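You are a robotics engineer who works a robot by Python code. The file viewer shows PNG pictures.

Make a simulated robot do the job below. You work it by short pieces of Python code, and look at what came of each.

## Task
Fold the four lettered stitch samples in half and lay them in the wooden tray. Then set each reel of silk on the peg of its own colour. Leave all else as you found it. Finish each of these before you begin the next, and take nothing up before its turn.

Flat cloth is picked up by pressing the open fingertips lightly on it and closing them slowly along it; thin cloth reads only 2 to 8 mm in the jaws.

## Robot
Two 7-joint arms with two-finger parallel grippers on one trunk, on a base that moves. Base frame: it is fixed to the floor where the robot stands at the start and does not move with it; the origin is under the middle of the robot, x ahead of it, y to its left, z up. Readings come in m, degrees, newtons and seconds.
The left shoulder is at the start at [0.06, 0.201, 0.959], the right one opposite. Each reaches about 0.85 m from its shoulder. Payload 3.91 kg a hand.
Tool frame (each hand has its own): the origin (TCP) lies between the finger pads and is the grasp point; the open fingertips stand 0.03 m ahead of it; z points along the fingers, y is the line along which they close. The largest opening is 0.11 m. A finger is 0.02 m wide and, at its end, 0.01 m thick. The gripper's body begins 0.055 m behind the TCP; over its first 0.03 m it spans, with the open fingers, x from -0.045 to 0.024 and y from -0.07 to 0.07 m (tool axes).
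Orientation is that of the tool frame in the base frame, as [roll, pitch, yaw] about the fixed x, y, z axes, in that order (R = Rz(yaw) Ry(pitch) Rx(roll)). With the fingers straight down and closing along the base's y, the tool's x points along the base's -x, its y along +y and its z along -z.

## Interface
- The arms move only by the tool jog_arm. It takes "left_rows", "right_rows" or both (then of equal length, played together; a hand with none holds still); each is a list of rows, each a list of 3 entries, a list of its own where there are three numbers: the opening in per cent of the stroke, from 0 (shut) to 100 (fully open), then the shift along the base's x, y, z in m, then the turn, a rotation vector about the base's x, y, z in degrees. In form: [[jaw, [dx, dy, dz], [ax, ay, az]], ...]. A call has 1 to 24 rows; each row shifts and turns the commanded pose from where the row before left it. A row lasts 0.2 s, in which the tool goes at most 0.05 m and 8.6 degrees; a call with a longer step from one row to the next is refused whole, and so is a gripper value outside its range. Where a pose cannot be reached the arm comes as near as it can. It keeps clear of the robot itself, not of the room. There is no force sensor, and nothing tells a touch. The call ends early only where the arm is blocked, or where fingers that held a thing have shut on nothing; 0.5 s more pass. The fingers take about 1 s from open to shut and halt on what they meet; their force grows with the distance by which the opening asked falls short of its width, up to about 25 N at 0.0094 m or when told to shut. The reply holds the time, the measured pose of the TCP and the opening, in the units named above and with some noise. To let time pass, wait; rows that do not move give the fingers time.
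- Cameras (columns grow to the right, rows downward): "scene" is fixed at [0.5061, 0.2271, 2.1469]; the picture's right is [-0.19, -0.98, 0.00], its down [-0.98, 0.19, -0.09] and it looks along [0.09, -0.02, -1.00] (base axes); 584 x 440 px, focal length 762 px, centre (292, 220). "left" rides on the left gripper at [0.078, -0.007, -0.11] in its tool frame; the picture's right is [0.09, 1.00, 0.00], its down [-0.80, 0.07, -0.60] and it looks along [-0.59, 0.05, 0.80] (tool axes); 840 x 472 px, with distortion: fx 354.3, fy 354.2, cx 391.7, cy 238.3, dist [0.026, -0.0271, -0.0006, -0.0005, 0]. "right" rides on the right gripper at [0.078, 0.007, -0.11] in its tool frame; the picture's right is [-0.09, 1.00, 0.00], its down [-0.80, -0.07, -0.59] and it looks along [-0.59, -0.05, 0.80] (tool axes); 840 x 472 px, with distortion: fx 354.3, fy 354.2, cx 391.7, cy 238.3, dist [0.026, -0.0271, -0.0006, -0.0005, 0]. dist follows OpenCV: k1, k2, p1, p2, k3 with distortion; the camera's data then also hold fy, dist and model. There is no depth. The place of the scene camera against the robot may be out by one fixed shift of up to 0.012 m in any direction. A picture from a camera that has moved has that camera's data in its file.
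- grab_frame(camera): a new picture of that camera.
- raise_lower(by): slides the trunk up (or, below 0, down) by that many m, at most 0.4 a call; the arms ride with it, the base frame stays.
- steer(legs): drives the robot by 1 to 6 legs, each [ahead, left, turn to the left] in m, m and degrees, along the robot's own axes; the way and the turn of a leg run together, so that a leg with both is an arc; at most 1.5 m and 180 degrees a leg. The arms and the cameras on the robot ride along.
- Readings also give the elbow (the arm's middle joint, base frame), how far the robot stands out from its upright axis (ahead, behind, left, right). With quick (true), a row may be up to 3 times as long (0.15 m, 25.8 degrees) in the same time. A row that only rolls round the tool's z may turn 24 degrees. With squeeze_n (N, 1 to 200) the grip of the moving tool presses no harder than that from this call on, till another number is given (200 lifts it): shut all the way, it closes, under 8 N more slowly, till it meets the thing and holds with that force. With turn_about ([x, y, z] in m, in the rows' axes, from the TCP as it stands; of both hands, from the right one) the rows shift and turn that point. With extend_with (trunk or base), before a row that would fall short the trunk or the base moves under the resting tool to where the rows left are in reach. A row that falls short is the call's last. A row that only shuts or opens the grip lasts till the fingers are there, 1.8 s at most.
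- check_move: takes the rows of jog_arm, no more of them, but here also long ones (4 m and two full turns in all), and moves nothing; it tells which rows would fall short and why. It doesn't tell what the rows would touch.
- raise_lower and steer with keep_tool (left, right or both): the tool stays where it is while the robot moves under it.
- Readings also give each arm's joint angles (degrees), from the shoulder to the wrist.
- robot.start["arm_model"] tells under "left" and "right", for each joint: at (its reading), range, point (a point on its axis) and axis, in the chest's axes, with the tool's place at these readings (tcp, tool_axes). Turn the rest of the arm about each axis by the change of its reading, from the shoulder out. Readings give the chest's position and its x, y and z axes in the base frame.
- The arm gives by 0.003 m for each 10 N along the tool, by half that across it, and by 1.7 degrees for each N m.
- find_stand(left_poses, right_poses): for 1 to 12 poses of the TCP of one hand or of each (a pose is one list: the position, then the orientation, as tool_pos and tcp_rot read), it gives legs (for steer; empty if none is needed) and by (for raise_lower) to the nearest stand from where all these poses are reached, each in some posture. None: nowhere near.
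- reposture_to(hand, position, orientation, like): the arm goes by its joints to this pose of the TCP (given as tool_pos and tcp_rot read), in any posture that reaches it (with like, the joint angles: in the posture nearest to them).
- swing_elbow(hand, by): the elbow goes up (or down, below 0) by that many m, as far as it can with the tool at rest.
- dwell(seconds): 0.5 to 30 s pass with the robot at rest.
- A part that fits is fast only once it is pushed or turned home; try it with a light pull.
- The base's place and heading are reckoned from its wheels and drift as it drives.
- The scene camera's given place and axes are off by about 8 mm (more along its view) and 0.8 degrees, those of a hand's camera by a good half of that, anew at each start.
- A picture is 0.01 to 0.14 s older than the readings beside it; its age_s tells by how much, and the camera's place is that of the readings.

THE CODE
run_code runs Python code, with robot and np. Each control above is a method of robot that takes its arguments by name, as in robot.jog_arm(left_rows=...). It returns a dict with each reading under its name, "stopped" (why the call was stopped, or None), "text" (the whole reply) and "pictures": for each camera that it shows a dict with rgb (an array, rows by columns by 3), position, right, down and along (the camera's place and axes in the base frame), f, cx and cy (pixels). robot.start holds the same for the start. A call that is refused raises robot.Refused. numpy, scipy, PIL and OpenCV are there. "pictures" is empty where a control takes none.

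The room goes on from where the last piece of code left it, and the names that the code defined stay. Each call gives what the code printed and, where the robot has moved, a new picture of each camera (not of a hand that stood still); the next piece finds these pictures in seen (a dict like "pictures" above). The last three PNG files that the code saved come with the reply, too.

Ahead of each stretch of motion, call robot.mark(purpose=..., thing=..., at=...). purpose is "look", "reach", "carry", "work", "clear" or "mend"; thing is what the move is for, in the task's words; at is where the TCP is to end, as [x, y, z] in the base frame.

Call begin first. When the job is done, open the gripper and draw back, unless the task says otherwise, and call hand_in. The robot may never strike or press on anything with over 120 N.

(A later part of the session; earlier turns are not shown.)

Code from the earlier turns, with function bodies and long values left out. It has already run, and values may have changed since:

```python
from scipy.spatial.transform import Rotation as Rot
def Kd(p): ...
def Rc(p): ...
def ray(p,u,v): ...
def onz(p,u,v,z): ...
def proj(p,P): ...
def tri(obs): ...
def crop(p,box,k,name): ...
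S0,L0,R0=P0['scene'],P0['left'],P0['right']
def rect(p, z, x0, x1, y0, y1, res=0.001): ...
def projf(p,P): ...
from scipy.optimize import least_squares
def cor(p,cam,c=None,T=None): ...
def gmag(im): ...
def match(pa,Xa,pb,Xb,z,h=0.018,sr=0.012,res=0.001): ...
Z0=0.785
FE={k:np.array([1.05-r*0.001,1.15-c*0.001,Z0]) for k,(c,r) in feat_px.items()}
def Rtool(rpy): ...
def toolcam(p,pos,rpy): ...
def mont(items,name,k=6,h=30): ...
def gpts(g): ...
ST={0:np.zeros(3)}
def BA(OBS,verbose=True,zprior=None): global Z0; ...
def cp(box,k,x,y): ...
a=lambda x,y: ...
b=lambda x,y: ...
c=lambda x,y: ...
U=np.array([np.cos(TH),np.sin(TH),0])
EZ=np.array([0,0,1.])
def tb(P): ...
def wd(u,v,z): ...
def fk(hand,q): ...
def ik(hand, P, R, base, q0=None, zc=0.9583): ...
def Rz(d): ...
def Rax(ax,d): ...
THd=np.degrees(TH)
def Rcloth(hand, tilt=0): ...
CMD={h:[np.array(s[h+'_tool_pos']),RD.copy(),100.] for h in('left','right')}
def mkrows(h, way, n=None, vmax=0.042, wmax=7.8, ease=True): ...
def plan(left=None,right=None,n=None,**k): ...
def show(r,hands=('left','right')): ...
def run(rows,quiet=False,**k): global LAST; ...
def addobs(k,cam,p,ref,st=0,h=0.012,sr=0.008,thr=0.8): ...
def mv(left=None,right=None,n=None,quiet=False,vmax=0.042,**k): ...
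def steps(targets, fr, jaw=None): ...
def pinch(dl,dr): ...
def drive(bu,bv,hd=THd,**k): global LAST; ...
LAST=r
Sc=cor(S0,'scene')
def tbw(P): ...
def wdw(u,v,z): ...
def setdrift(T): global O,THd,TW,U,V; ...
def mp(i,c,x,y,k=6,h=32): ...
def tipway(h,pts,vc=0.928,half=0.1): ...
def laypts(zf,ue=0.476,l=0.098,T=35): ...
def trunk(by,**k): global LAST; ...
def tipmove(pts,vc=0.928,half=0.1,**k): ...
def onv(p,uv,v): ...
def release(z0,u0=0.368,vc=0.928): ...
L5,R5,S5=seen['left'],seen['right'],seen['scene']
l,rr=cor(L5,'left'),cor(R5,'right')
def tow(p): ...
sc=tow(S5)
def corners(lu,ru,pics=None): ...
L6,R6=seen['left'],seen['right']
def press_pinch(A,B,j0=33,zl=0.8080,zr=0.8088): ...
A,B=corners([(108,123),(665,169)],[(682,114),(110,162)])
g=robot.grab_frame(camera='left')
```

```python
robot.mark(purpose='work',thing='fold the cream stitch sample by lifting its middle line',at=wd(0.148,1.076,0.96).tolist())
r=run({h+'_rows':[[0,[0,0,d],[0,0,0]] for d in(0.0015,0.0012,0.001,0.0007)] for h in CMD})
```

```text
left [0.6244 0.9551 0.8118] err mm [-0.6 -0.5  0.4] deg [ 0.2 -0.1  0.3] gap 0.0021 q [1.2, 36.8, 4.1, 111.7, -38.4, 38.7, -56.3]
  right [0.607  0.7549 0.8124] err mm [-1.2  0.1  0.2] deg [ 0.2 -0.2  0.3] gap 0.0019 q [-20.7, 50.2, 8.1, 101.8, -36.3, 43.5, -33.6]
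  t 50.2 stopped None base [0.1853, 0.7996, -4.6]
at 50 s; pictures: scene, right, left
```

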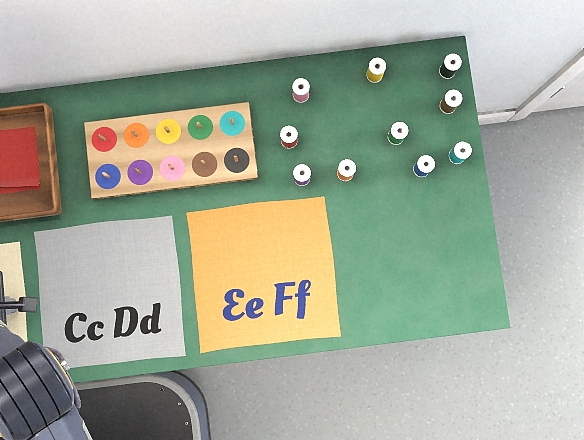

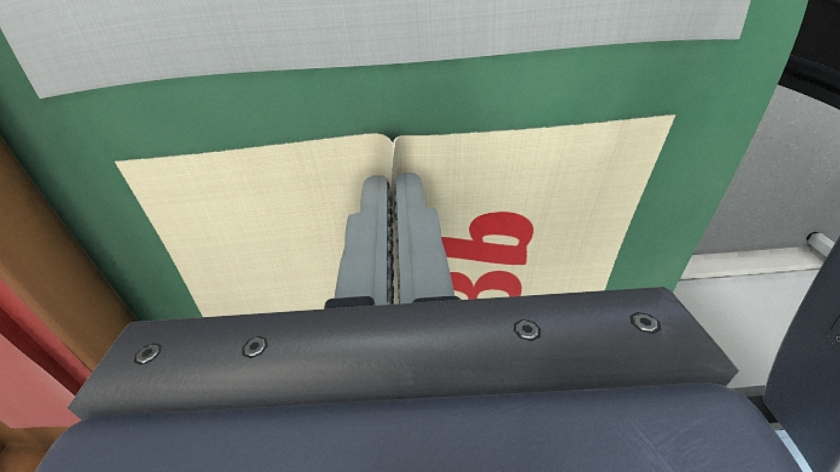

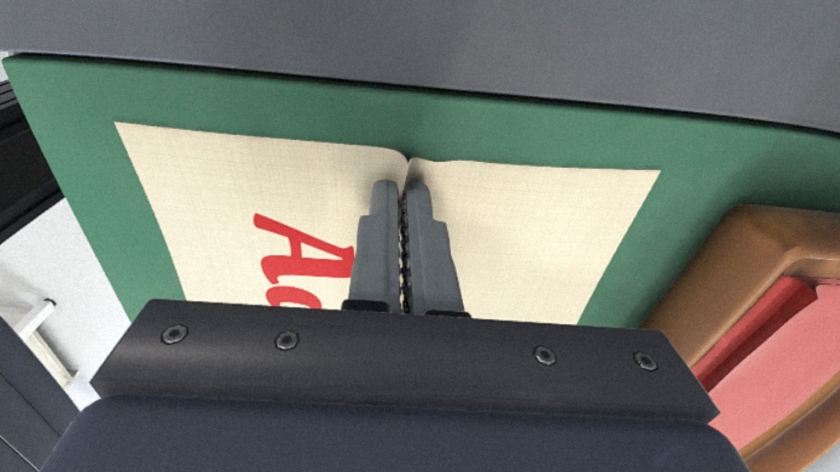

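```python
def way2(pts,half=0.1):
    W={}
    for h in CMD:
        W[h]=[]
        for u,vc,z,t,j in pts: W[h]+=tipway(h,[(u,z,t,j)],vc,half)
    return W
def go2(pts,**k):
    W=way2(pts); return mv(W['left'],W['right'],**k)
r=go2([(0.148,0.976,0.89,0,0),(0.17,0.972,0.935,2,0),(0.25,0.955,0.955,11,0),(0.38,0.932,0.955,24,0),(0.452,0.928,0.94,30,0),(0.465,0.928,0.912,30,0)],vmax=0.03)
l,rr=cor(r['pictures']['left'],'left') if 'left' in r['pictures'] else None,None
```

```text
left [0.9209 0.8824 0.9388] err mm [-0.9 -0.7  0.8] deg [-0.3  0.   0.2] gap 0.0019 q [-5.7, 55.6, 8.1, 55.1, -40.0, 47.0, -64.7]
  right [0.9048 0.6843 0.9379] err mm [-1.1  0.6 -0.1] deg [-0.4  0.1  0.3] gap 0.0019 q [-14.3, 61.5, 7.2, 49.3, -42.6, 51.2, -57.0]
  t 54.8 stopped None base [0.1853, 0.7996, -4.6]
at 55 s; pictures: scene, right, left
```

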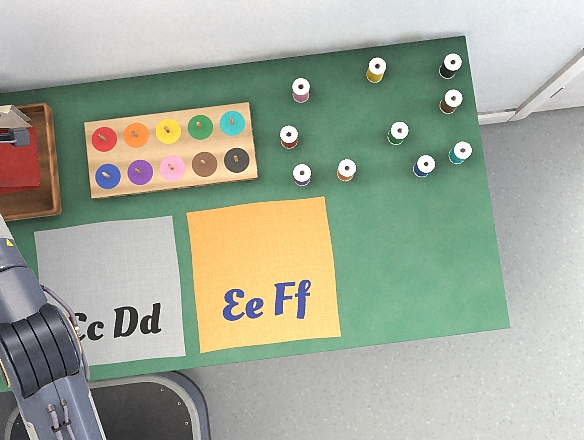

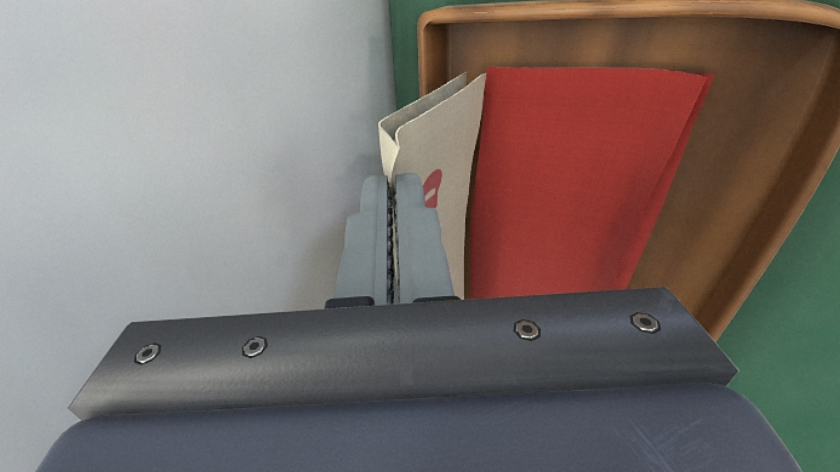

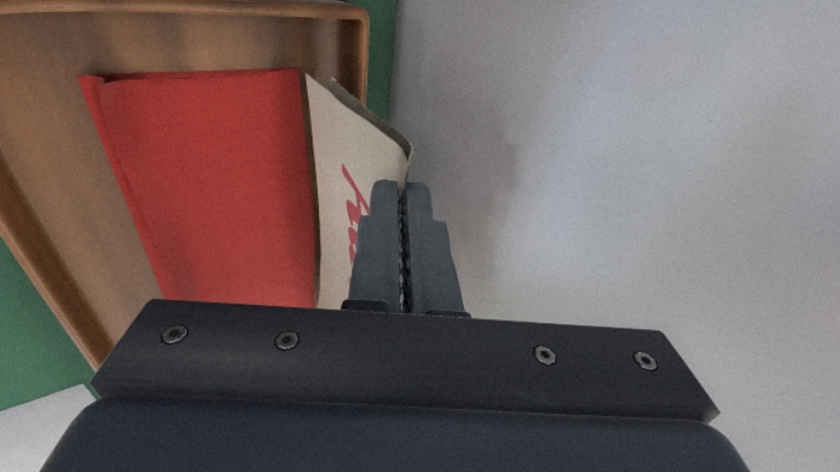

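```python
robot.mark(purpose='carry',thing='folded cream stitch sample into the wooden tray',at=wd(0.339,1.028,0.831).tolist())
l,rr=cor(seen['left'],'left'),cor(seen['right'],'right')
print(onv(l,(304,73),1.053),onv(l,(331,78),1.053),onv(rr,(486,74),0.803),onv(rr,(467,73),0.803))
r=tipmove([(0.452,0.899,30,0),(0.428,0.877,30,0),(0.398,0.850,30,0),(0.371,0.822,30,0),(0.353,0.805,30,0)],vmax=0.02)
```

```text
[0.4621 1.053  0.7999] [0.4742 1.053  0.8127] [0.4584 0.803  0.8093] [0.4702 0.803  0.8083]
  left [0.8086 0.8917 0.8318] err mm [-1.6 -0.3  0.8] deg [-0.3  0.   0.2] gap 0.0019 q [-13.6, 49.3, -9.7, 91.3, -52.4, 18.2, -39.0]
  right [0.7926 0.6935 0.8314] err mm [-1.7  0.9  0.4] deg [-0.3  0.   0.3] gap 0.0019 q [-21.9, 54.9, -7.3, 86.6, -56.7, 24.9, -27.1]
  t 57.2 stopped None base [0.1853, 0.7996, -4.6]
at 57 s; pictures: scene, right, left
```

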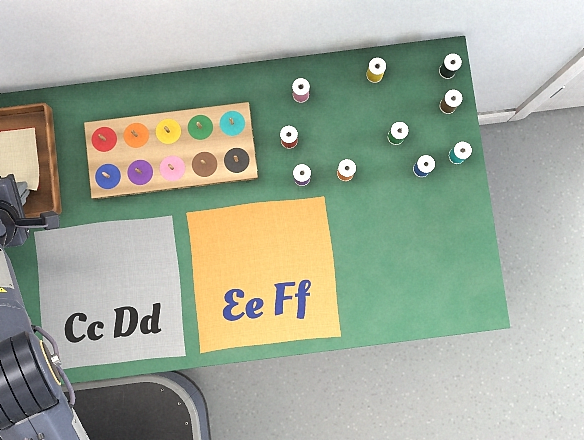

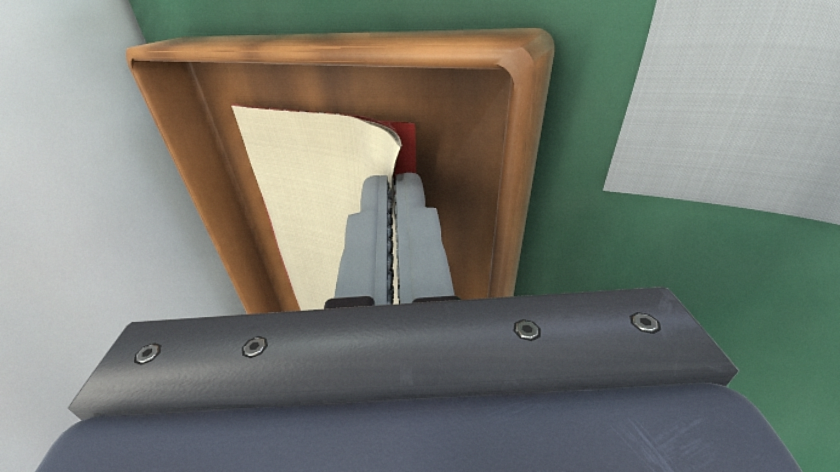

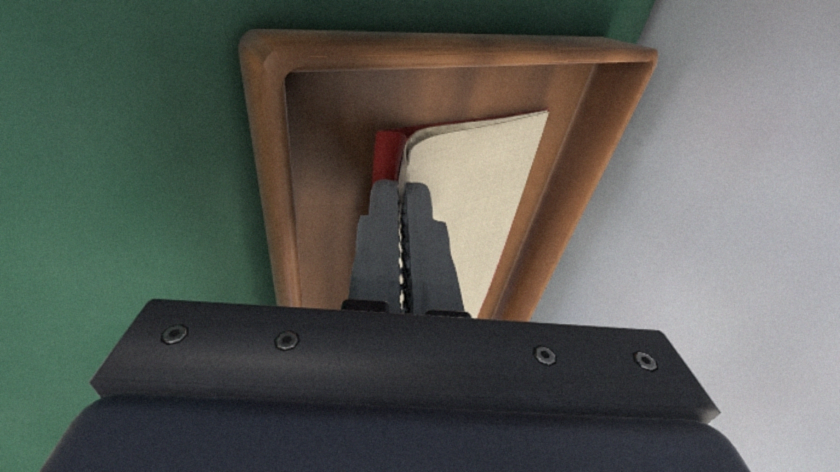

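```python
robot.mark(purpose='clear',thing='cream stitch sample in the tray',at=wd(0.295,1.028,0.885).tolist())
def release2():
    seq=[(-0.001,0.0005,12),(-0.001,0.0005,12),(-0.001,0.0005,12),(-0.005,0.001,12),(-0.005,0.003,12),(-0.005,0.008,12),(-0.008,0.016,12),(-0.012,0.020,18)]
    return {h+'_rows':[[j,(du*U+dz*EZ).tolist(),[0,0,0]] for du,dz,j in seq] for h in CMD}
r=run(release2())
```

```text
left [0.7711 0.895  0.8811] err mm [-1.2  0.   0.6] deg [-0.3  0.1  0.2] gap 0.0199 q [-16.4, 39.3, -9.0, 99.4, -51.6, 21.6, -39.2]
  right [0.7553 0.6965 0.8806] err mm [-1.1  0.9  0.1] deg [-0.4  0.1  0.3] gap 0.0199 q [-25.3, 45.6, -6.6, 94.6, -55.6, 28.2, -26.7]
  t 59.4 stopped None base [0.1853, 0.7996, -4.6]
at 59 s; pictures: scene, right, left
```

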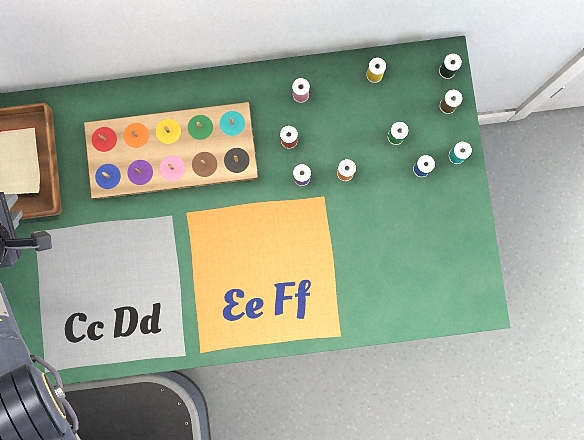

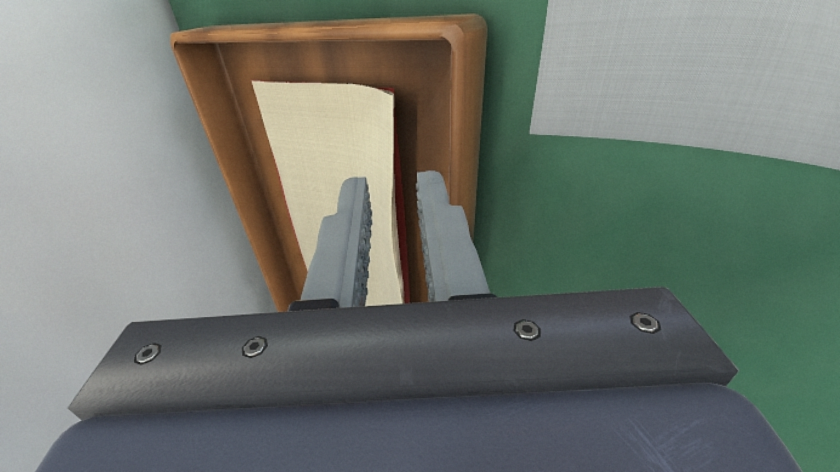

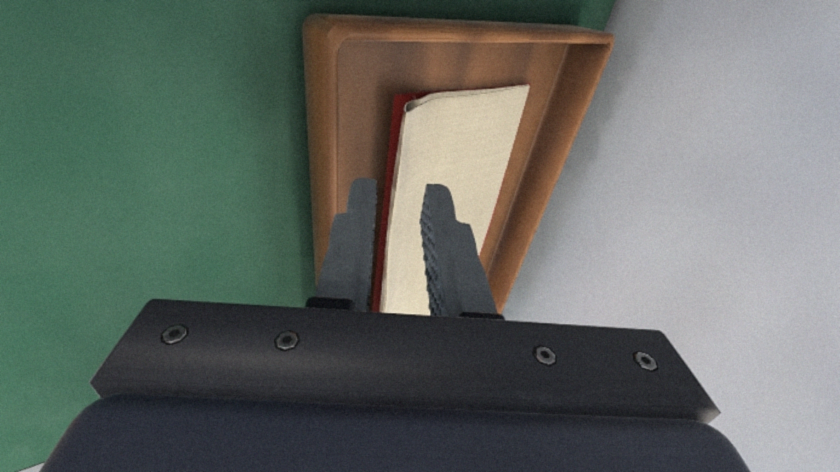

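```python
sc=tow(seen['scene']); rr=cor(seen['right'],'right')
crop(seen['scene'],(0,95,80,225),8,'c.png')
print([ (tb(tri([(sc,*A),(rr,*B)])[0]),tri([(sc,*A),(rr,*B)])[1]) for A,B in[((34.8,127.5),(251,80.5)),((38.5,191.5),(393,95))]])
W=way2([(0.26,0.87,0.862,22,25),(0.148,0.699,0.83,0,33)]); rows=plan(W['left'],W['right'])
print(robot.check_move(**rows)['text'])
robot.mark(purpose='reach',thing='grey stitch sample Cc Dd',at=wd(0.148,0.799,0.808).tolist())
r=run(rows)
```

```text
[(array([0.4614, 0.8021, 0.7905]), [0.0014, 0.0014]), (array([0.3418, 0.802 , 0.8016]), [0.0014, 0.0014])]
every row is in reach
  left [0.6022 0.6783 0.8606] err mm [-0.4 -0.5  0.6] deg [-0.  -0.3  0.5] gap 0.0351 q [-32.9, 53.6, 8.3, 88.4, -27.9, 54.5, -31.6]
  right [0.5865 0.4806 0.8607] err mm [-0.2  1.2  0.7] deg [ 0.1 -0.1  0.5] gap 0.0351 q [12.7, 25.9, 4.9, 109.2, -31.2, 46.2, -76.6]
  t 62.3 stopped None base [0.1853, 0.7996, -4.6]
at 62 s; pictures: scene, right, left, c.png
```

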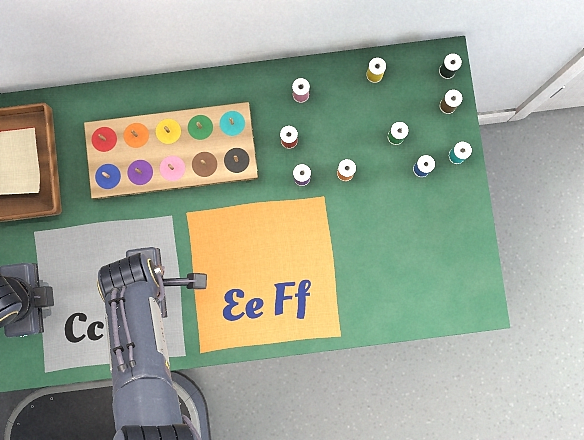

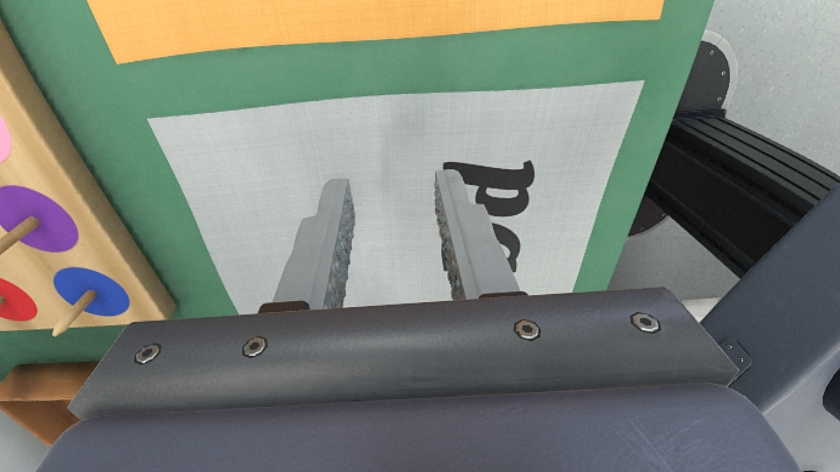

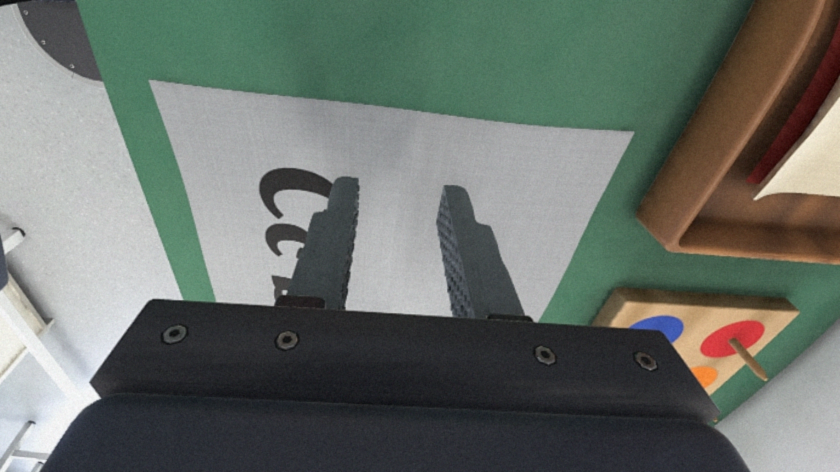

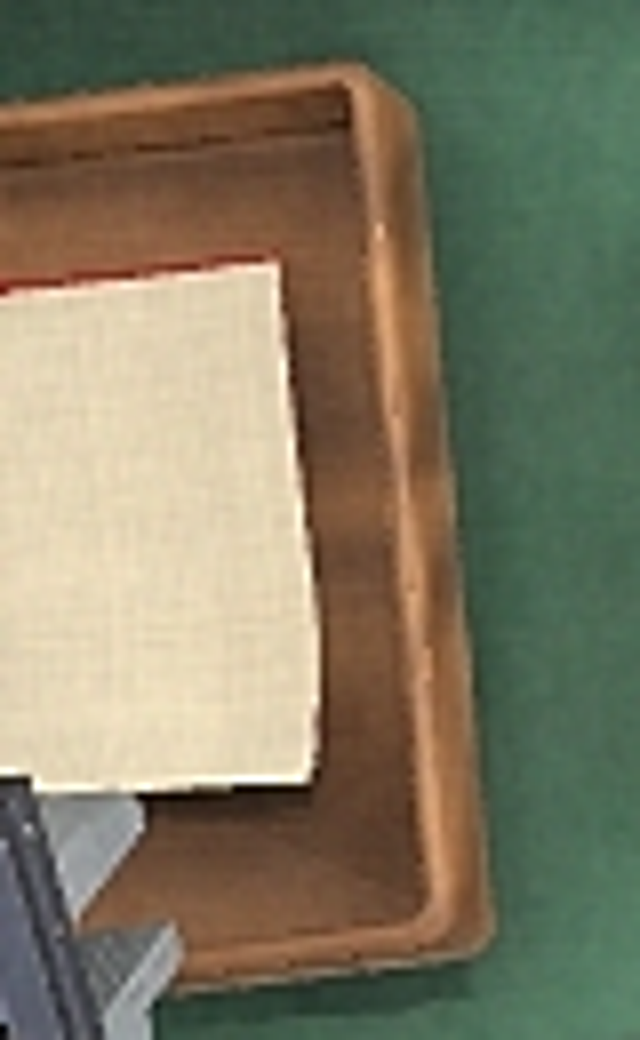

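```python
L7,R7=seen['left'],seen['right']
A,B=corners([(148,80),(634,131)],[(645,80),(147,119)])
def press_pinch(A,B,j0=33,zl=0.8077,zr=0.8085):
    vc=(A[1]+B[1])/2; T={}
    for h,M,sg,z in(('left',A,1,zl),('right',B,-1,zr)):
        e=np.array(LAST[h+'_tool_pos'])-CMD[h][0]; e[2]=0
        T[h]=wd(M[0],vc+0.1*sg,z)-e
    rows=steps(T,[18,18,9,4,2])
    for h in CMD:
        e=-np.degrees(Rot.from_matrix(Rtool(LAST[h+'_tcp_rot'])@Rcloth(h).T).as_rotvec())*0.6
        rows[h+'_rows'][0][2]=e.tolist()
        rows[h+'_rows']+=[[j,[0,0,-0.0001],[0,0,0]] for j in(j0,29,24,19,14,7,0,0)]+[[0,[0,0,d],[0,0,0]] for d in(0.0008,0.0012,0.0012,0.001)]
    return run(rows)
r=press_pinch(A,B)
```

```text
left [array([0.0228, 0.8245, 0.7802]), array([0.2736, 0.8234, 0.7802])] mid [0.1482 0.8239 0.7802] tcp [0.1477 0.7985 0.8606]
right [array([0.0214, 0.5759, 0.7802]), array([0.2735, 0.5746, 0.7802])] mid [0.1475 0.5753 0.7802] tcp [0.1478 0.6001 0.8607]
time: 66.2
left_tool_pos: [0.6031, 0.6792, 0.8113]
left_tcp_rot: [-179.6, -0.1, 85.4]
left_finger_gap: 0.0076
left_joint angles: [-31.8, 59.1, 6.8, 88.8, -29.6, 48.9, -31.3]
left_elbow: [0.498, 0.89, 1.223]
right_tool_pos: [0.586, 0.4795, 0.812]
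right_tcp_rot: [-179.9, -0.2, -94.4]
right_finger_gap: 0.0067
right_joint angles: [13.0, 32.3, 2.1, 110.2, -35.0, 38.6, -73.4]
right_elbow: [0.393, 0.441, 1.262]
left joints allow a turn about the tool's z of: [160.0, -260.0]
right joints allow a turn about the tool's z of: [320.0, -120.0]
trunk travel left (down, up): [-0.452, 0.138]
robot x, y, heading: [0.1853, 0.7996, -4.6]
stands out: [0.48, 0.29, 0.3, 0.41]
chest position: [0.1853, 0.7948, 1.0075]
chest axes: [[0.9971, -0.0762, -0.0021], [0.0762, 0.9971, 0.0009], [0.002, -0.0011, 1.0]]
stopped in row 11 (right hand): the held thing left the tool; the commanded pose is now the measured one
  left [0.6031 0.6792 0.8113] err mm [-0.  -0.7  0.2] deg [0.1 0.2 0.2] gap 0.0076 q [-31.8, 59.1, 6.8, 88.8, -29.6, 48.9, -31.3]
  right [0.586  0.4795 0.812 ] err mm [-0.3  0.6  0.1] deg [-0.2 -0.1  0.4] gap 0.0067 q [13.0, 32.3, 2.1, 110.2, -35.0, 38.6, -73.4]
  t 66.2 stopped stopped in row 11 (right hand): the held thing left the tool; the commanded pose is now the measured one base [0.1853, 0.7996, -4.6]
at 66 s; pictures: scene, right, left
```

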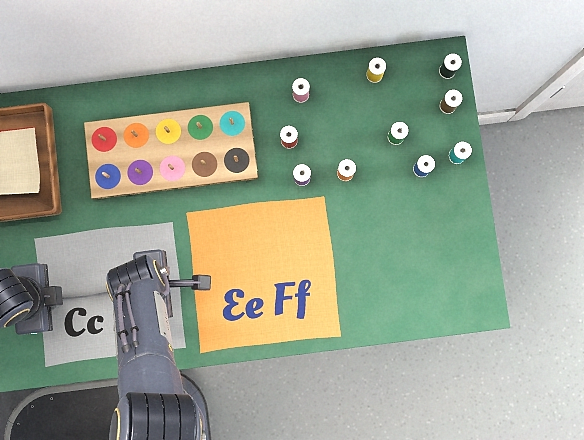

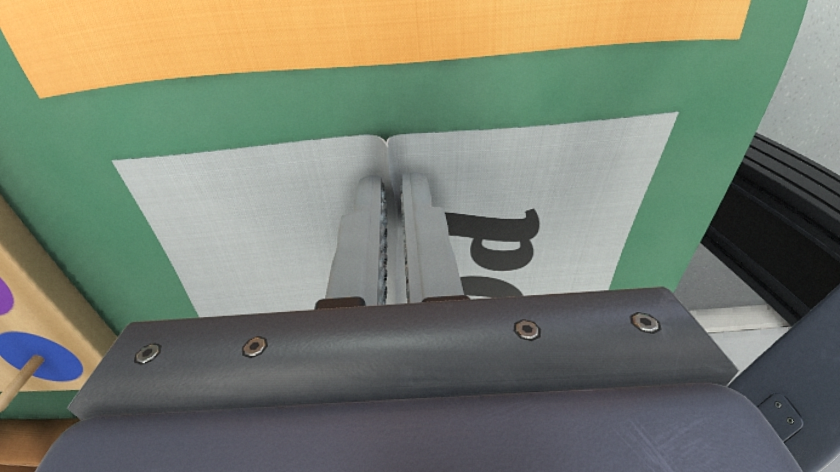

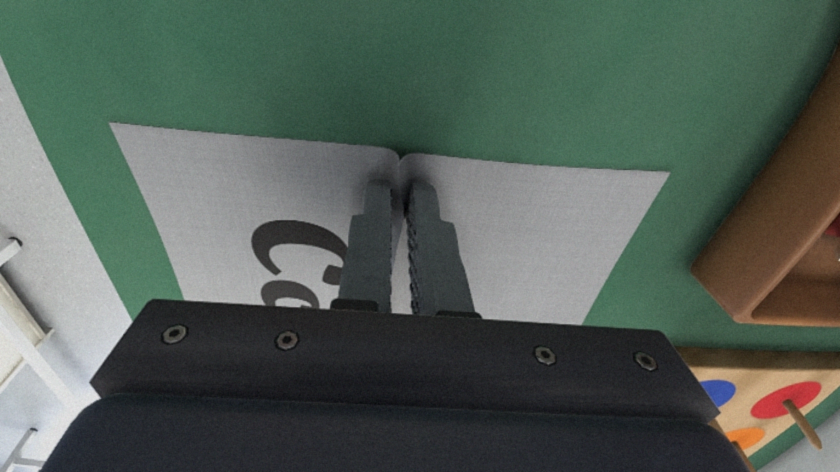

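```python
def sync(r=None):
    r=r or LAST
    for h in CMD: CMD[h][0]=np.array(r[h+'_tool_pos']); CMD[h][1]=Rtool(r[h+'_tcp_rot'])
sync()
A,B=corners([(108,123),(670,172)],[(679,112),(112,160)])
robot.mark(purpose='work',thing='fold the grey stitch sample by lifting its middle line',at=wd(0.148,0.799,0.96).tolist())
r=run({h+'_rows':[[0,[0,0,0],[0,0,0]]] for h in CMD})
```

```text
left [array([0.0325, 0.8228, 0.7802]), array([0.2616, 0.8232, 0.7802])] mid [0.147  0.823  0.7802] tcp [0.1485 0.7994 0.8113]
right [array([0.0354, 0.5744, 0.7802]), array([0.2613, 0.5744, 0.7802])] mid [0.1484 0.5744 0.7802] tcp [0.1473 0.599  0.812 ]
  left [0.6033 0.6795 0.8112] err mm [ 0.2  0.3 -0.1] deg [0. 0. 0.] gap 0.0021 q [-31.7, 59.1, 6.8, 88.8, -29.6, 48.9, -31.3]
  right [0.5867 0.4794 0.8119] err mm [ 0.7 -0.1 -0.1] deg [ 0.   0.1 -0. ] gap 0.0019 q [13.0, 32.5, 2.1, 110.0, -35.0, 38.6, -73.5]
  t 67.2 stopped None base [0.1853, 0.7996, -4.6]
at 67 s; pictures: scene, right, left
```

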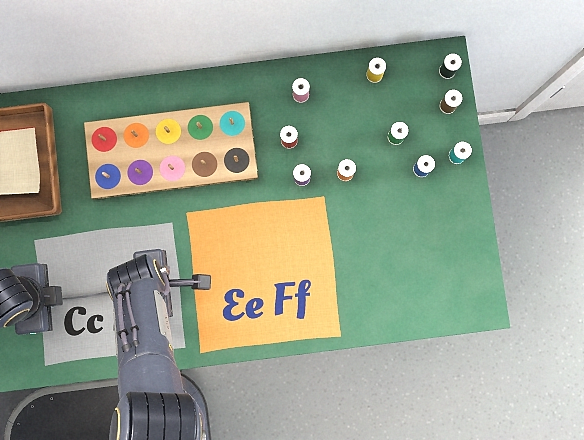

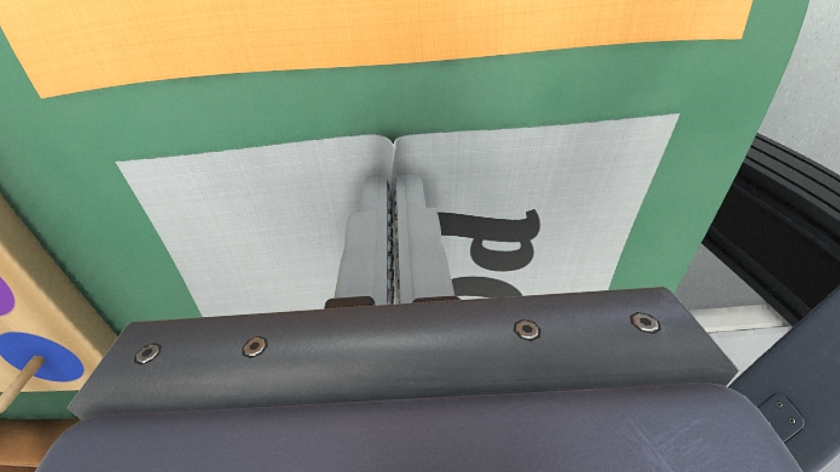

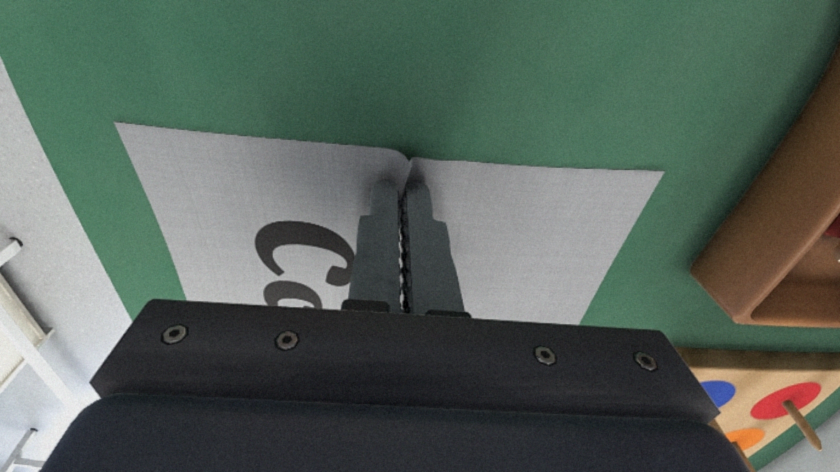

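```python
r=go2([(0.148,0.699,0.885,0,0),(0.165,0.73,0.935,2,0),(0.24,0.84,0.957,11,0),(0.37,0.918,0.957,24,0),(0.452,0.928,0.942,30,0),(0.467,0.928,0.915,30,0)],vmax=0.034)
robot.mark(purpose='carry',thing='folded grey stitch sample into the wooden tray',at=wd(0.341,1.028,0.837).tolist())
```

```text
left [0.9233 0.8823 0.9404] err mm [-0.5 -0.6 -0.6] deg [ 0.2 -0.1 -0.2] gap 0.0019 q [-7.3, 55.8, 4.8, 54.1, -36.4, 46.9, -67.1]
  right [0.9082 0.6843 0.9409] err mm [ 0.3  0.8 -0.1] deg [-0.2  0.1  0.1] gap 0.0019 q [-14.1, 62.0, 8.1, 47.6, -42.9, 52.3, -57.4]
  t 72.0 stopped None base [0.1853, 0.7996, -4.6]
at 72 s; pictures: scene, right, left
```

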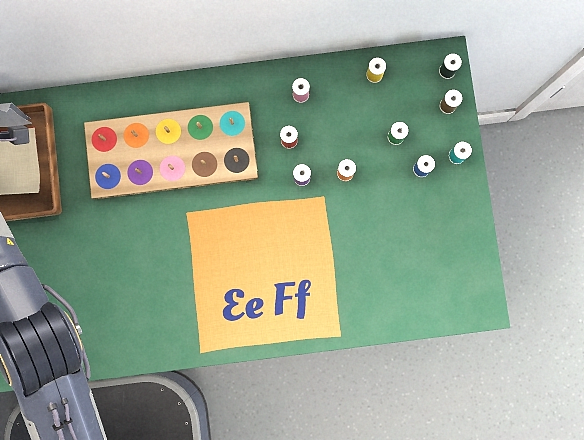

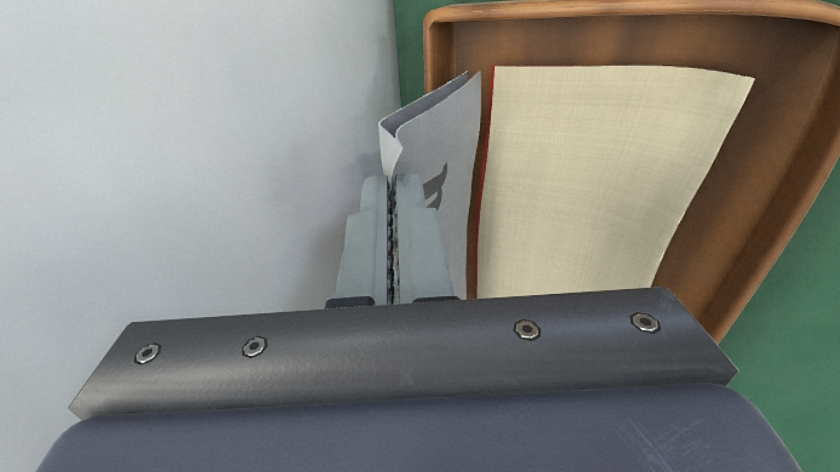

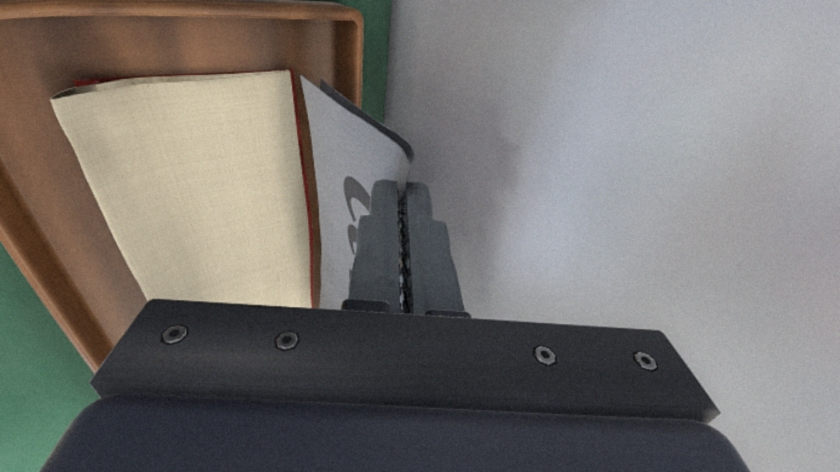

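```python
r=tipmove([(0.452,0.902,30,0),(0.428,0.880,30,0),(0.398,0.853,30,0),(0.371,0.828,30,0),(0.353,0.813,30,0)],vmax=0.02)
```

```text
left [0.8099 0.8919 0.8387] err mm [-0.3 -0.1 -0.3] deg [-0.3  0.  -0.2] gap 0.0019 q [-14.8, 48.7, -11.3, 91.0, -46.9, 18.1, -44.2]
  right [0.794  0.6932 0.8385] err mm [-0.3  0.6 -0.5] deg [-0.2  0.1  0.1] gap 0.0019 q [-22.1, 54.2, -7.3, 86.2, -54.9, 25.6, -28.8]
  t 75.1 stopped None base [0.1853, 0.7996, -4.6]
at 75 s; pictures: scene, right, left
```

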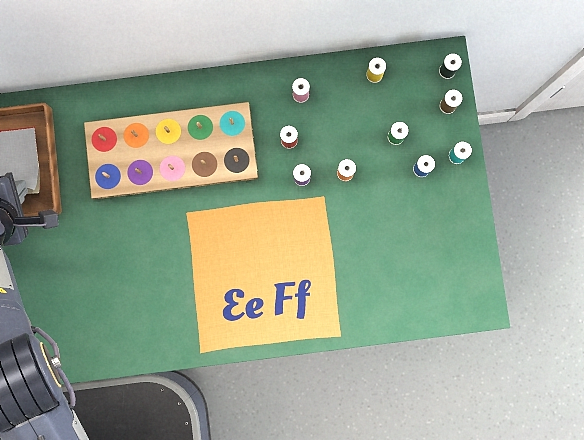

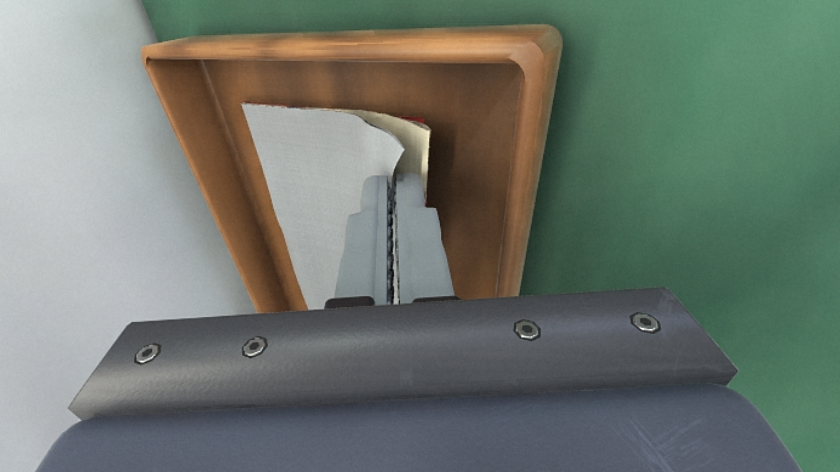

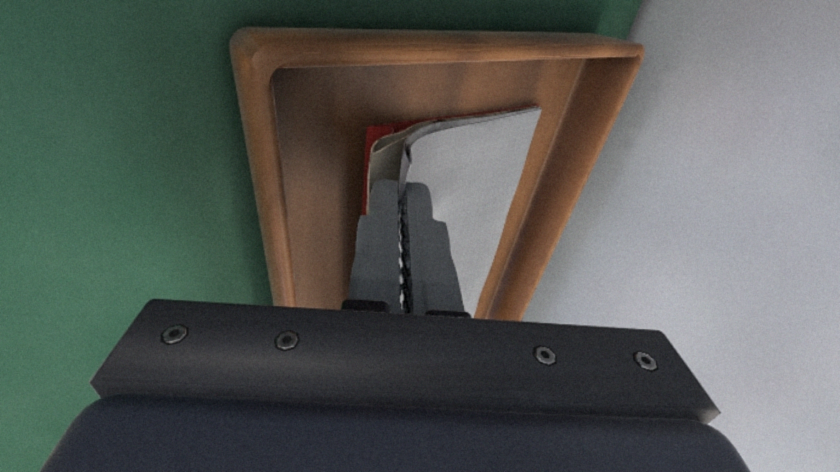

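```python
robot.mark(purpose='clear',thing='grey stitch sample in the tray',at=wd(0.295,1.028,0.89).tolist())
r=run(release2())
l6,r6=cor(L6,'left'),cor(R6,'right')
for A,B in(((8,293),(804,263)),((37,328),(832,214)),((8,293),(832,214)),((37,328),(804,263))):
    X,e=tri([(l6,*A),(r6,*B)]); print('LED',tb(X),e)
for bu,bv in [(-0.22,0.70),(-0.24,0.72),(-0.22,0.74)]:
    B=(*wd(bu,bv,0)[:2],THd); print('stand',bu,bv)
    for n,u,v,z,t in [('tray hi',0.452,0.928,0.945,30),('tray land',0.467,0.928,0.918,30),('tray end',0.353,0.928,0.818,30),('yel',0.148,0.423,0.78,0),('yel up',0.148,0.423,0.9,0)]:
        print(' ',n,*[ik(h,*tipway(h,[(u,z,t,0)],v)[0][:2],B,LAST[h+'_joint angles'],zc=1.008) for h in CMD])
```

```text
left [0.7717 0.8946 0.8881] err mm [-0.6 -0.4 -0.4] deg [-0.3  0.  -0.2] gap 0.0199 q [-18.2, 38.7, -11.2, 99.1, -46.6, 21.4, -43.9]
  right [0.7562 0.6962 0.8876] err mm [-0.2  0.6 -0.9] deg [-0.2  0.1  0.1] gap 0.0199 q [-25.6, 44.9, -6.7, 94.1, -53.9, 28.9, -28.2]
  t 77.3 stopped None base [0.1853, 0.7996, -4.6]
LED [-0.0997  0.9609  0.8025] [0.0006, 0.0006]
LED [-0.0976  0.9249  0.8021] [0.0003, 0.0003]
LED [-0.1256  0.9393  0.7837] [0.0002, 0.0002]
LED [-0.0766  0.9457  0.8175] [0.0009, 0.0009]
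stand -0.22 0.7
  tray hi (array([ 13.,  37.,   8.,  71., -27.,  42., -88.]), 0.0) (array([-34.,  69.,   4.,  40., -42.,  62., -43.]), 0.0)
  tray land (array([ 14.,  42.,   9.,  68., -29.,  40., -87.]), 0.0) (array([-33.,  74.,   4.,  36., -42.,  61., -44.]), 0.0)
  tray end (array([ 18.,  35.,   3., 100., -45.,  14., -71.]), 0.0) (array([-41.,  66.,  -5.,  75., -51.,  38., -15.]), 0.0)
  yel (array([-45.,  66.,   6.,  83., -25.,  50., -23.]), 0.0) (array([ 28.,  26.,   0., 114., -32.,  35., -92.]), 0.0)
  yel up (array([-47.,  54.,   8.,  78., -21.,  66., -26.]), 0.0) (array([   8.,   11.,  -15.,  109.,  -19.,   54., -102.]), 0.0)
stand -0.24 0.72
  tray hi (array([ 10.,  41.,   7.,  66., -28.,  44., -86.]), 0.0) (array([-32.,  70.,   5.,  36., -41.,  63., -46.]), 0.0)
  tray land (array([ 11.,  45.,   8.,  63., -30.,  42., -85.]), 0.0) (array([-30.,  75.,   5.,  32., -42.,  62., -48.]), 0.0)
  tray end (array([ 14.,  38.,   1.,  97., -45.,  15., -68.]), 0.0) (array([-38.,  65.,  -5.,  74., -51.,  37., -18.]), 0.0)
  yel (array([-45.,  69.,   7.,  75., -24.,  54., -25.]), 0.0) (array([ 30.,  28.,   2., 108., -31.,  38., -95.]), 0.0)
  yel up (array([-47.,  59.,   9.,  70., -21.,  69., -27.]), 0.0) (array([  13.,   14.,  -12.,  103.,  -19.,   56., -105.]), 0.0)
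stand -0.22 0.74
  tray hi (array([  7.,  37.,   5.,  73., -29.,  41., -82.]), 0.0) (array([-31.,  63.,   4.,  49., -42.,  58., -43.]), 0.0)
  tray land (array([  8.,  42.,   6.,  71., -31.,  39., -81.]), 0.0) (array([-30.,  67.,   4.,  46., -43.,  56., -43.]), 0.0)
  tray end (array([  7.,  36.,  -5., 103., -48.,  12., -61.]), 0.0) (array([-39.,  62.,  -7.,  82., -53.,  34., -14.]), 0.0)
  yel (array([-48.,  70.,   7.,  74., -24.,  55., -22.]), 0.0) (array([  34.,   26.,    1.,  109.,  -30.,   37., -100.]), 0.0)
  yel up (array([-50.,  60.,   9.,  69., -20.,  70., -24.]), 0.0) (array([  14.,   12.,  -15.,  105.,  -18.,   55., -110.]), 0.0)
at 77 s; pictures: scene, right, left
```

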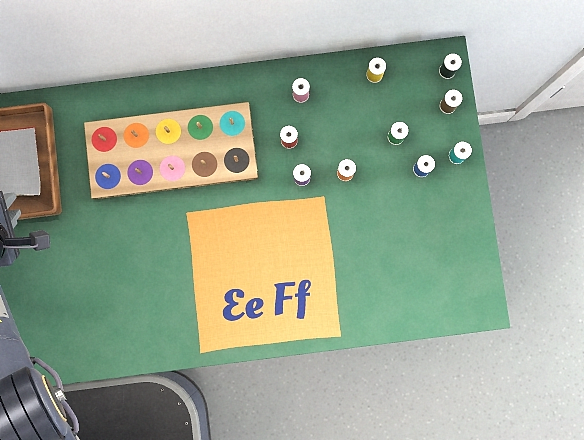

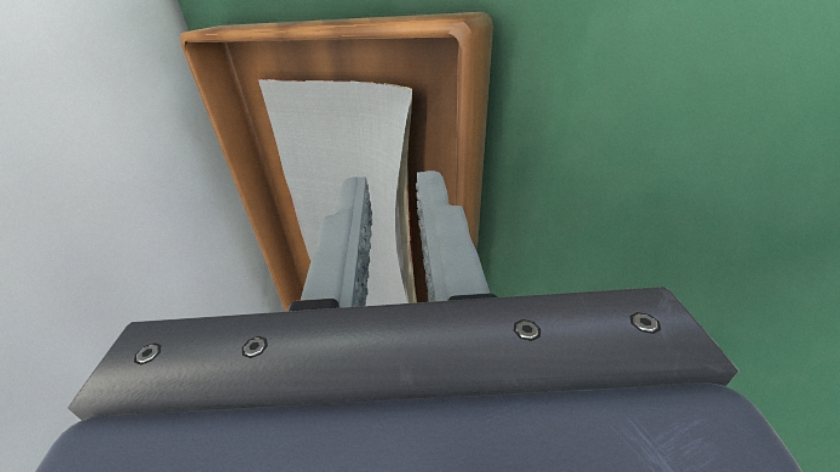

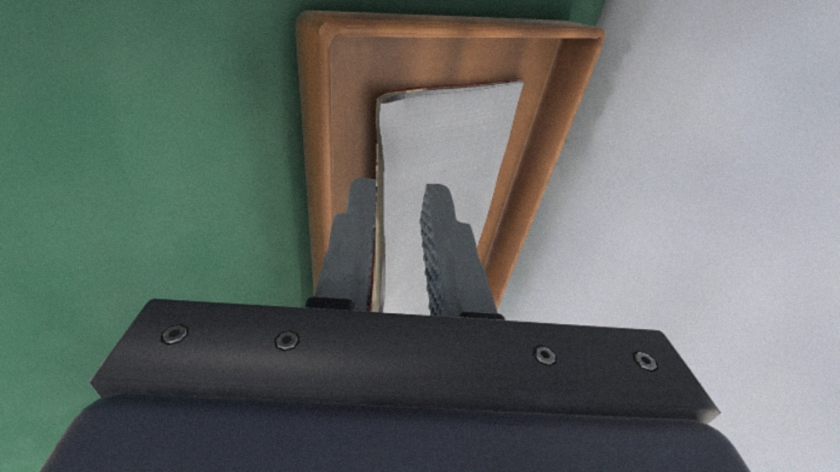

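```python
x,y,hd=LAST['robot x, y, heading']; b0=tb([x,y,0]); print(b0)
du,dv=-0.24-b0[0],0.72-b0[1]
W=way2([(0.25,0.85,0.868,21,25),(0.148-du,0.423-dv,0.835,0,33)]); rows=plan(W['left'],W['right'])
c=robot.check_move(**rows)['text']; print(c)
assert 'every row' in c
robot.mark(purpose='reach',thing='yellow stitch sample Ee Ff',at=wd(0.148,0.523,0.808).tolist())
r=run(rows)
r=drive(-0.24,0.72,hd=hd)
print(tb(r['left_tool_pos']),tb(r['right_tool_pos']))
```

```text
[-0.2775  0.8862  0.    ]
every row is in reach
  left [0.5565 0.5718 0.8652] err mm [ 0.1 -0.6  0.2] deg [-0.1 -0.4  0.2] gap 0.0358 q [-45.9, 62.9, 7.5, 75.1, -22.8, 59.8, -25.3]
  right [0.5403 0.3737 0.865 ] err mm [-0.2  0.7  0. ] deg [-0.  -0.3 -0. ] gap 0.0369 q [27.0, 20.1, 1.4, 108.0, -26.1, 45.6, -98.1]
  t 80.9 stopped None base [0.1853, 0.7996, -4.6]
  left [0.5803 0.4003 0.8645] err mm [-0.8  2.1 -0.5] deg [-0.  -0.3 -0.1] gap 0.0358 q [-45.9, 63.0, 7.4, 75.1, -22.8, 59.8, -25.3]
  right [0.5643 0.2018 0.8644] err mm [-1.6  3.  -0.6] deg [ 0.1 -0.3 -0.4] gap 0.0369 q [27.0, 20.2, 1.4, 108.0, -26.1, 45.6, -98.0]
  t 82.7 stopped None base [0.2092, 0.6241, -4.4]
base in table coords [-0.2398  0.7132  0.    ]
[0.148  0.5196 0.8645] [0.1478 0.3205 0.8644]
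at 83 s; pictures: scene, right, left
```

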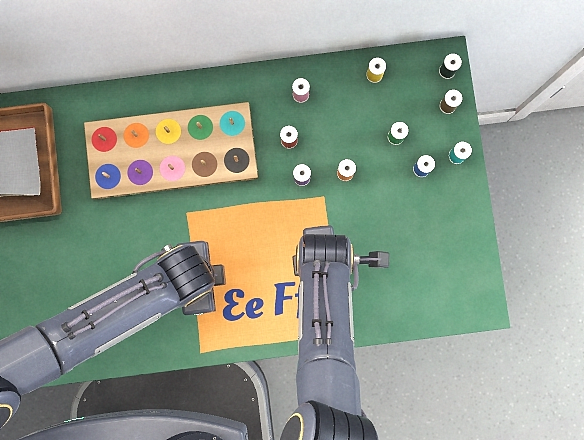

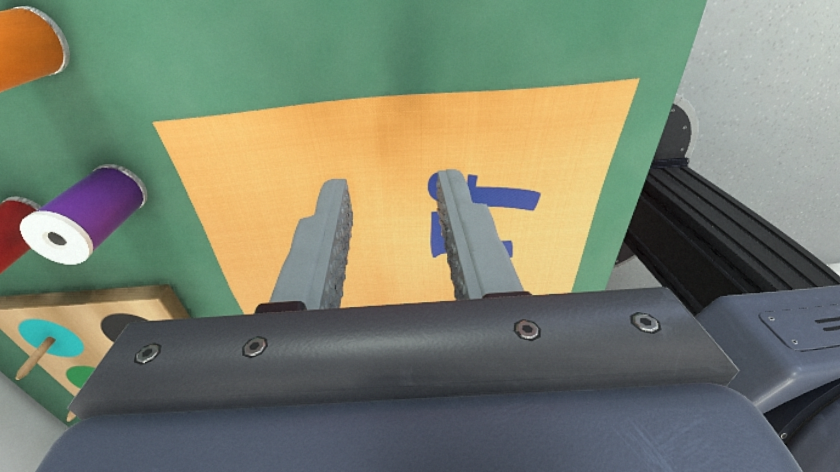

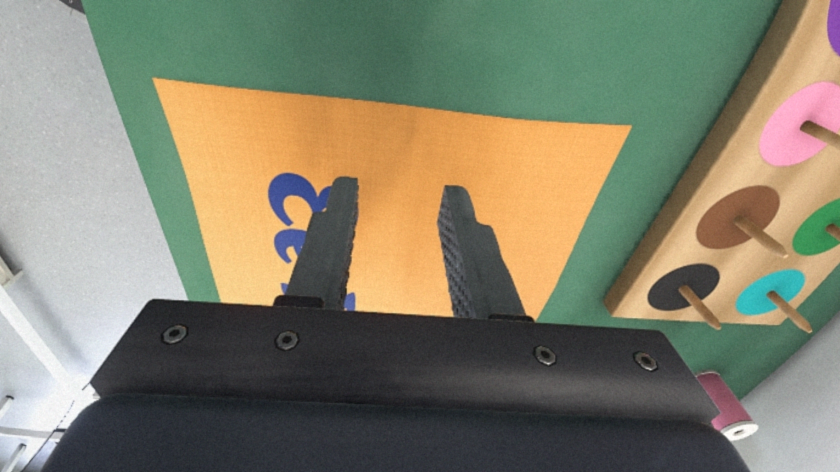

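```python
sync()
L8,R8=seen['left'],seen['right']; ST[2]=TW.copy()
def locate(items,ref=None):
    # items: (feature, cam, pic, ref picture in world coords); gives T with world = Rz told + t
    A=[];B=[]
    for k,cam,p,rf in items:
        pc=cor(p,cam,T=TW); Y,scq=match(rf,FE[k],pc,FE[k],Z0,h=0.012,sr=0.015)
        if Y is None or scq<0.8: print('skip',k,scq); continue
        uv=projf(pc,Y)[0][0]; A.append(onz(cor(p,cam),*uv,Z0)[:2]); B.append(FE[k][:2])
    A=np.array(A);B=np.array(B)
    f=lambda T:np.r_[((A@Rz(np.degrees(T[2]))[:2,:2].T+T[:2])-B).ravel()/0.0007,(T[2]-TW[2])/0.005]
    R=least_squares(f,TW); print('T',R.x,'res',R.fun.round(1)); return R.x
T=locate([('yel_nl','left',L8,Sc),('yel_fl','left',L8,Sc),('yel_nr','right',R8,cor(R0,'right')),('yel_fr','right',R8,Sc)])
setdrift(T); ST[2]=TW.copy()
A,B=corners([(152,77),(632,125)],[(640,78),(152,122)])
def press_pinch(A,B,j0=33,zl=0.8085,zr=0.8093):
    vc=(A[1]+B[1])/2; T={}
    for h,M,sg,z in(('left',A,1,zl),('right',B,-1,zr)):
        e=np.array(LAST[h+'_tool_pos'])-CMD[h][0]; e[2]=0
        T[h]=wd(M[0],vc+0.1*sg,z)-e
    rows=steps(T,[18,18,9,4,2])
    for h in CMD:
        e=-np.degrees(Rot.from_matrix(Rtool(LAST[h+'_tcp_rot'])@Rcloth(h).T).as_rotvec())*0.6
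        rows[h+'_rows'][0][2]=e.tolist()
        rows[h+'_rows']+=[[j,[0,0,-0.0001],[0,0,0]] for j in(j0,29,24,19,14,7,0,0)]+[[0,[0,0,d],[0,0,0]] for d in(0.0008,0.001,0.001,0.0006)]
    return run(rows)
r=press_pinch(A,B,zl=0.8080,zr=0.8088)
```

```text
T [-0.0052 -0.0113 -0.0021] res [ 0.4 -0.6 -0.4 -0.5 -0.4  0.3  0.4  0.8 -0.4]
left [array([0.0241, 0.5487, 0.7802]), array([0.275 , 0.5467, 0.7802])] mid [0.1496 0.5477 0.7802] tcp [0.1484 0.5211 0.8645]
right [array([0.022 , 0.2991, 0.7802]), array([0.2744, 0.2973, 0.7802])] mid [0.1482 0.2982 0.7802] tcp [0.1478 0.322  0.8644]
time: 87.4
left_tool_pos: [0.582, 0.402, 0.8112]
left_tcp_rot: [-180.0, -0.1, 85.8]
left_finger_gap: 0.0069
left_joint angles: [-44.8, 68.2, 6.3, 75.9, -24.0, 53.9, -24.6]
left_elbow: [0.492, 0.639, 1.201]
right_tool_pos: [0.5653, 0.2031, 0.812]
right_tcp_rot: [-179.9, -0.2, -94.7]
right_finger_gap: 0.0067
right_joint angles: [27.3, 27.3, -0.8, 109.0, -29.5, 37.4, -95.2]
right_elbow: [0.376, 0.239, 1.265]
left joints allow a turn about the tool's z of: [170.0, -240.0]
right joints allow a turn about the tool's z of: [340.0, -90.0]
trunk travel left (down, up): [-0.452, 0.138]
robot x, y, heading: [0.2093, 0.624, -4.3]
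stands out: [0.45, 0.29, 0.3, 0.5]
chest position: [0.2092, 0.623, 1.0075]
chest axes: [[0.997, -0.0776, -0.0018], [0.0776, 0.997, 0.0016], [0.0017, -0.0017, 1.0]]
stopped in row 11 (right hand): the held thing left the tool; the commanded pose is now the measured one
  left [0.582  0.402  0.8112] err mm [ 0.4 -0.   0.6] deg [0.1 0.1 0.3] gap 0.0069 q [-44.8, 68.2, 6.3, 75.9, -24.0, 53.9, -24.6]
  right [0.5653 0.2031 0.812 ] err mm [0.6 0.3 0.6] deg [-0.2  0.  -0.1] gap 0.0067 q [27.3, 27.3, -0.8, 109.0, -29.5, 37.4, -95.2]
  t 87.4 stopped stopped in row 11 (right hand): the held thing left the tool; the commanded pose is now the measured one base [0.2093, 0.624, -4.3]
at 87 s; pictures: scene, right, left
```

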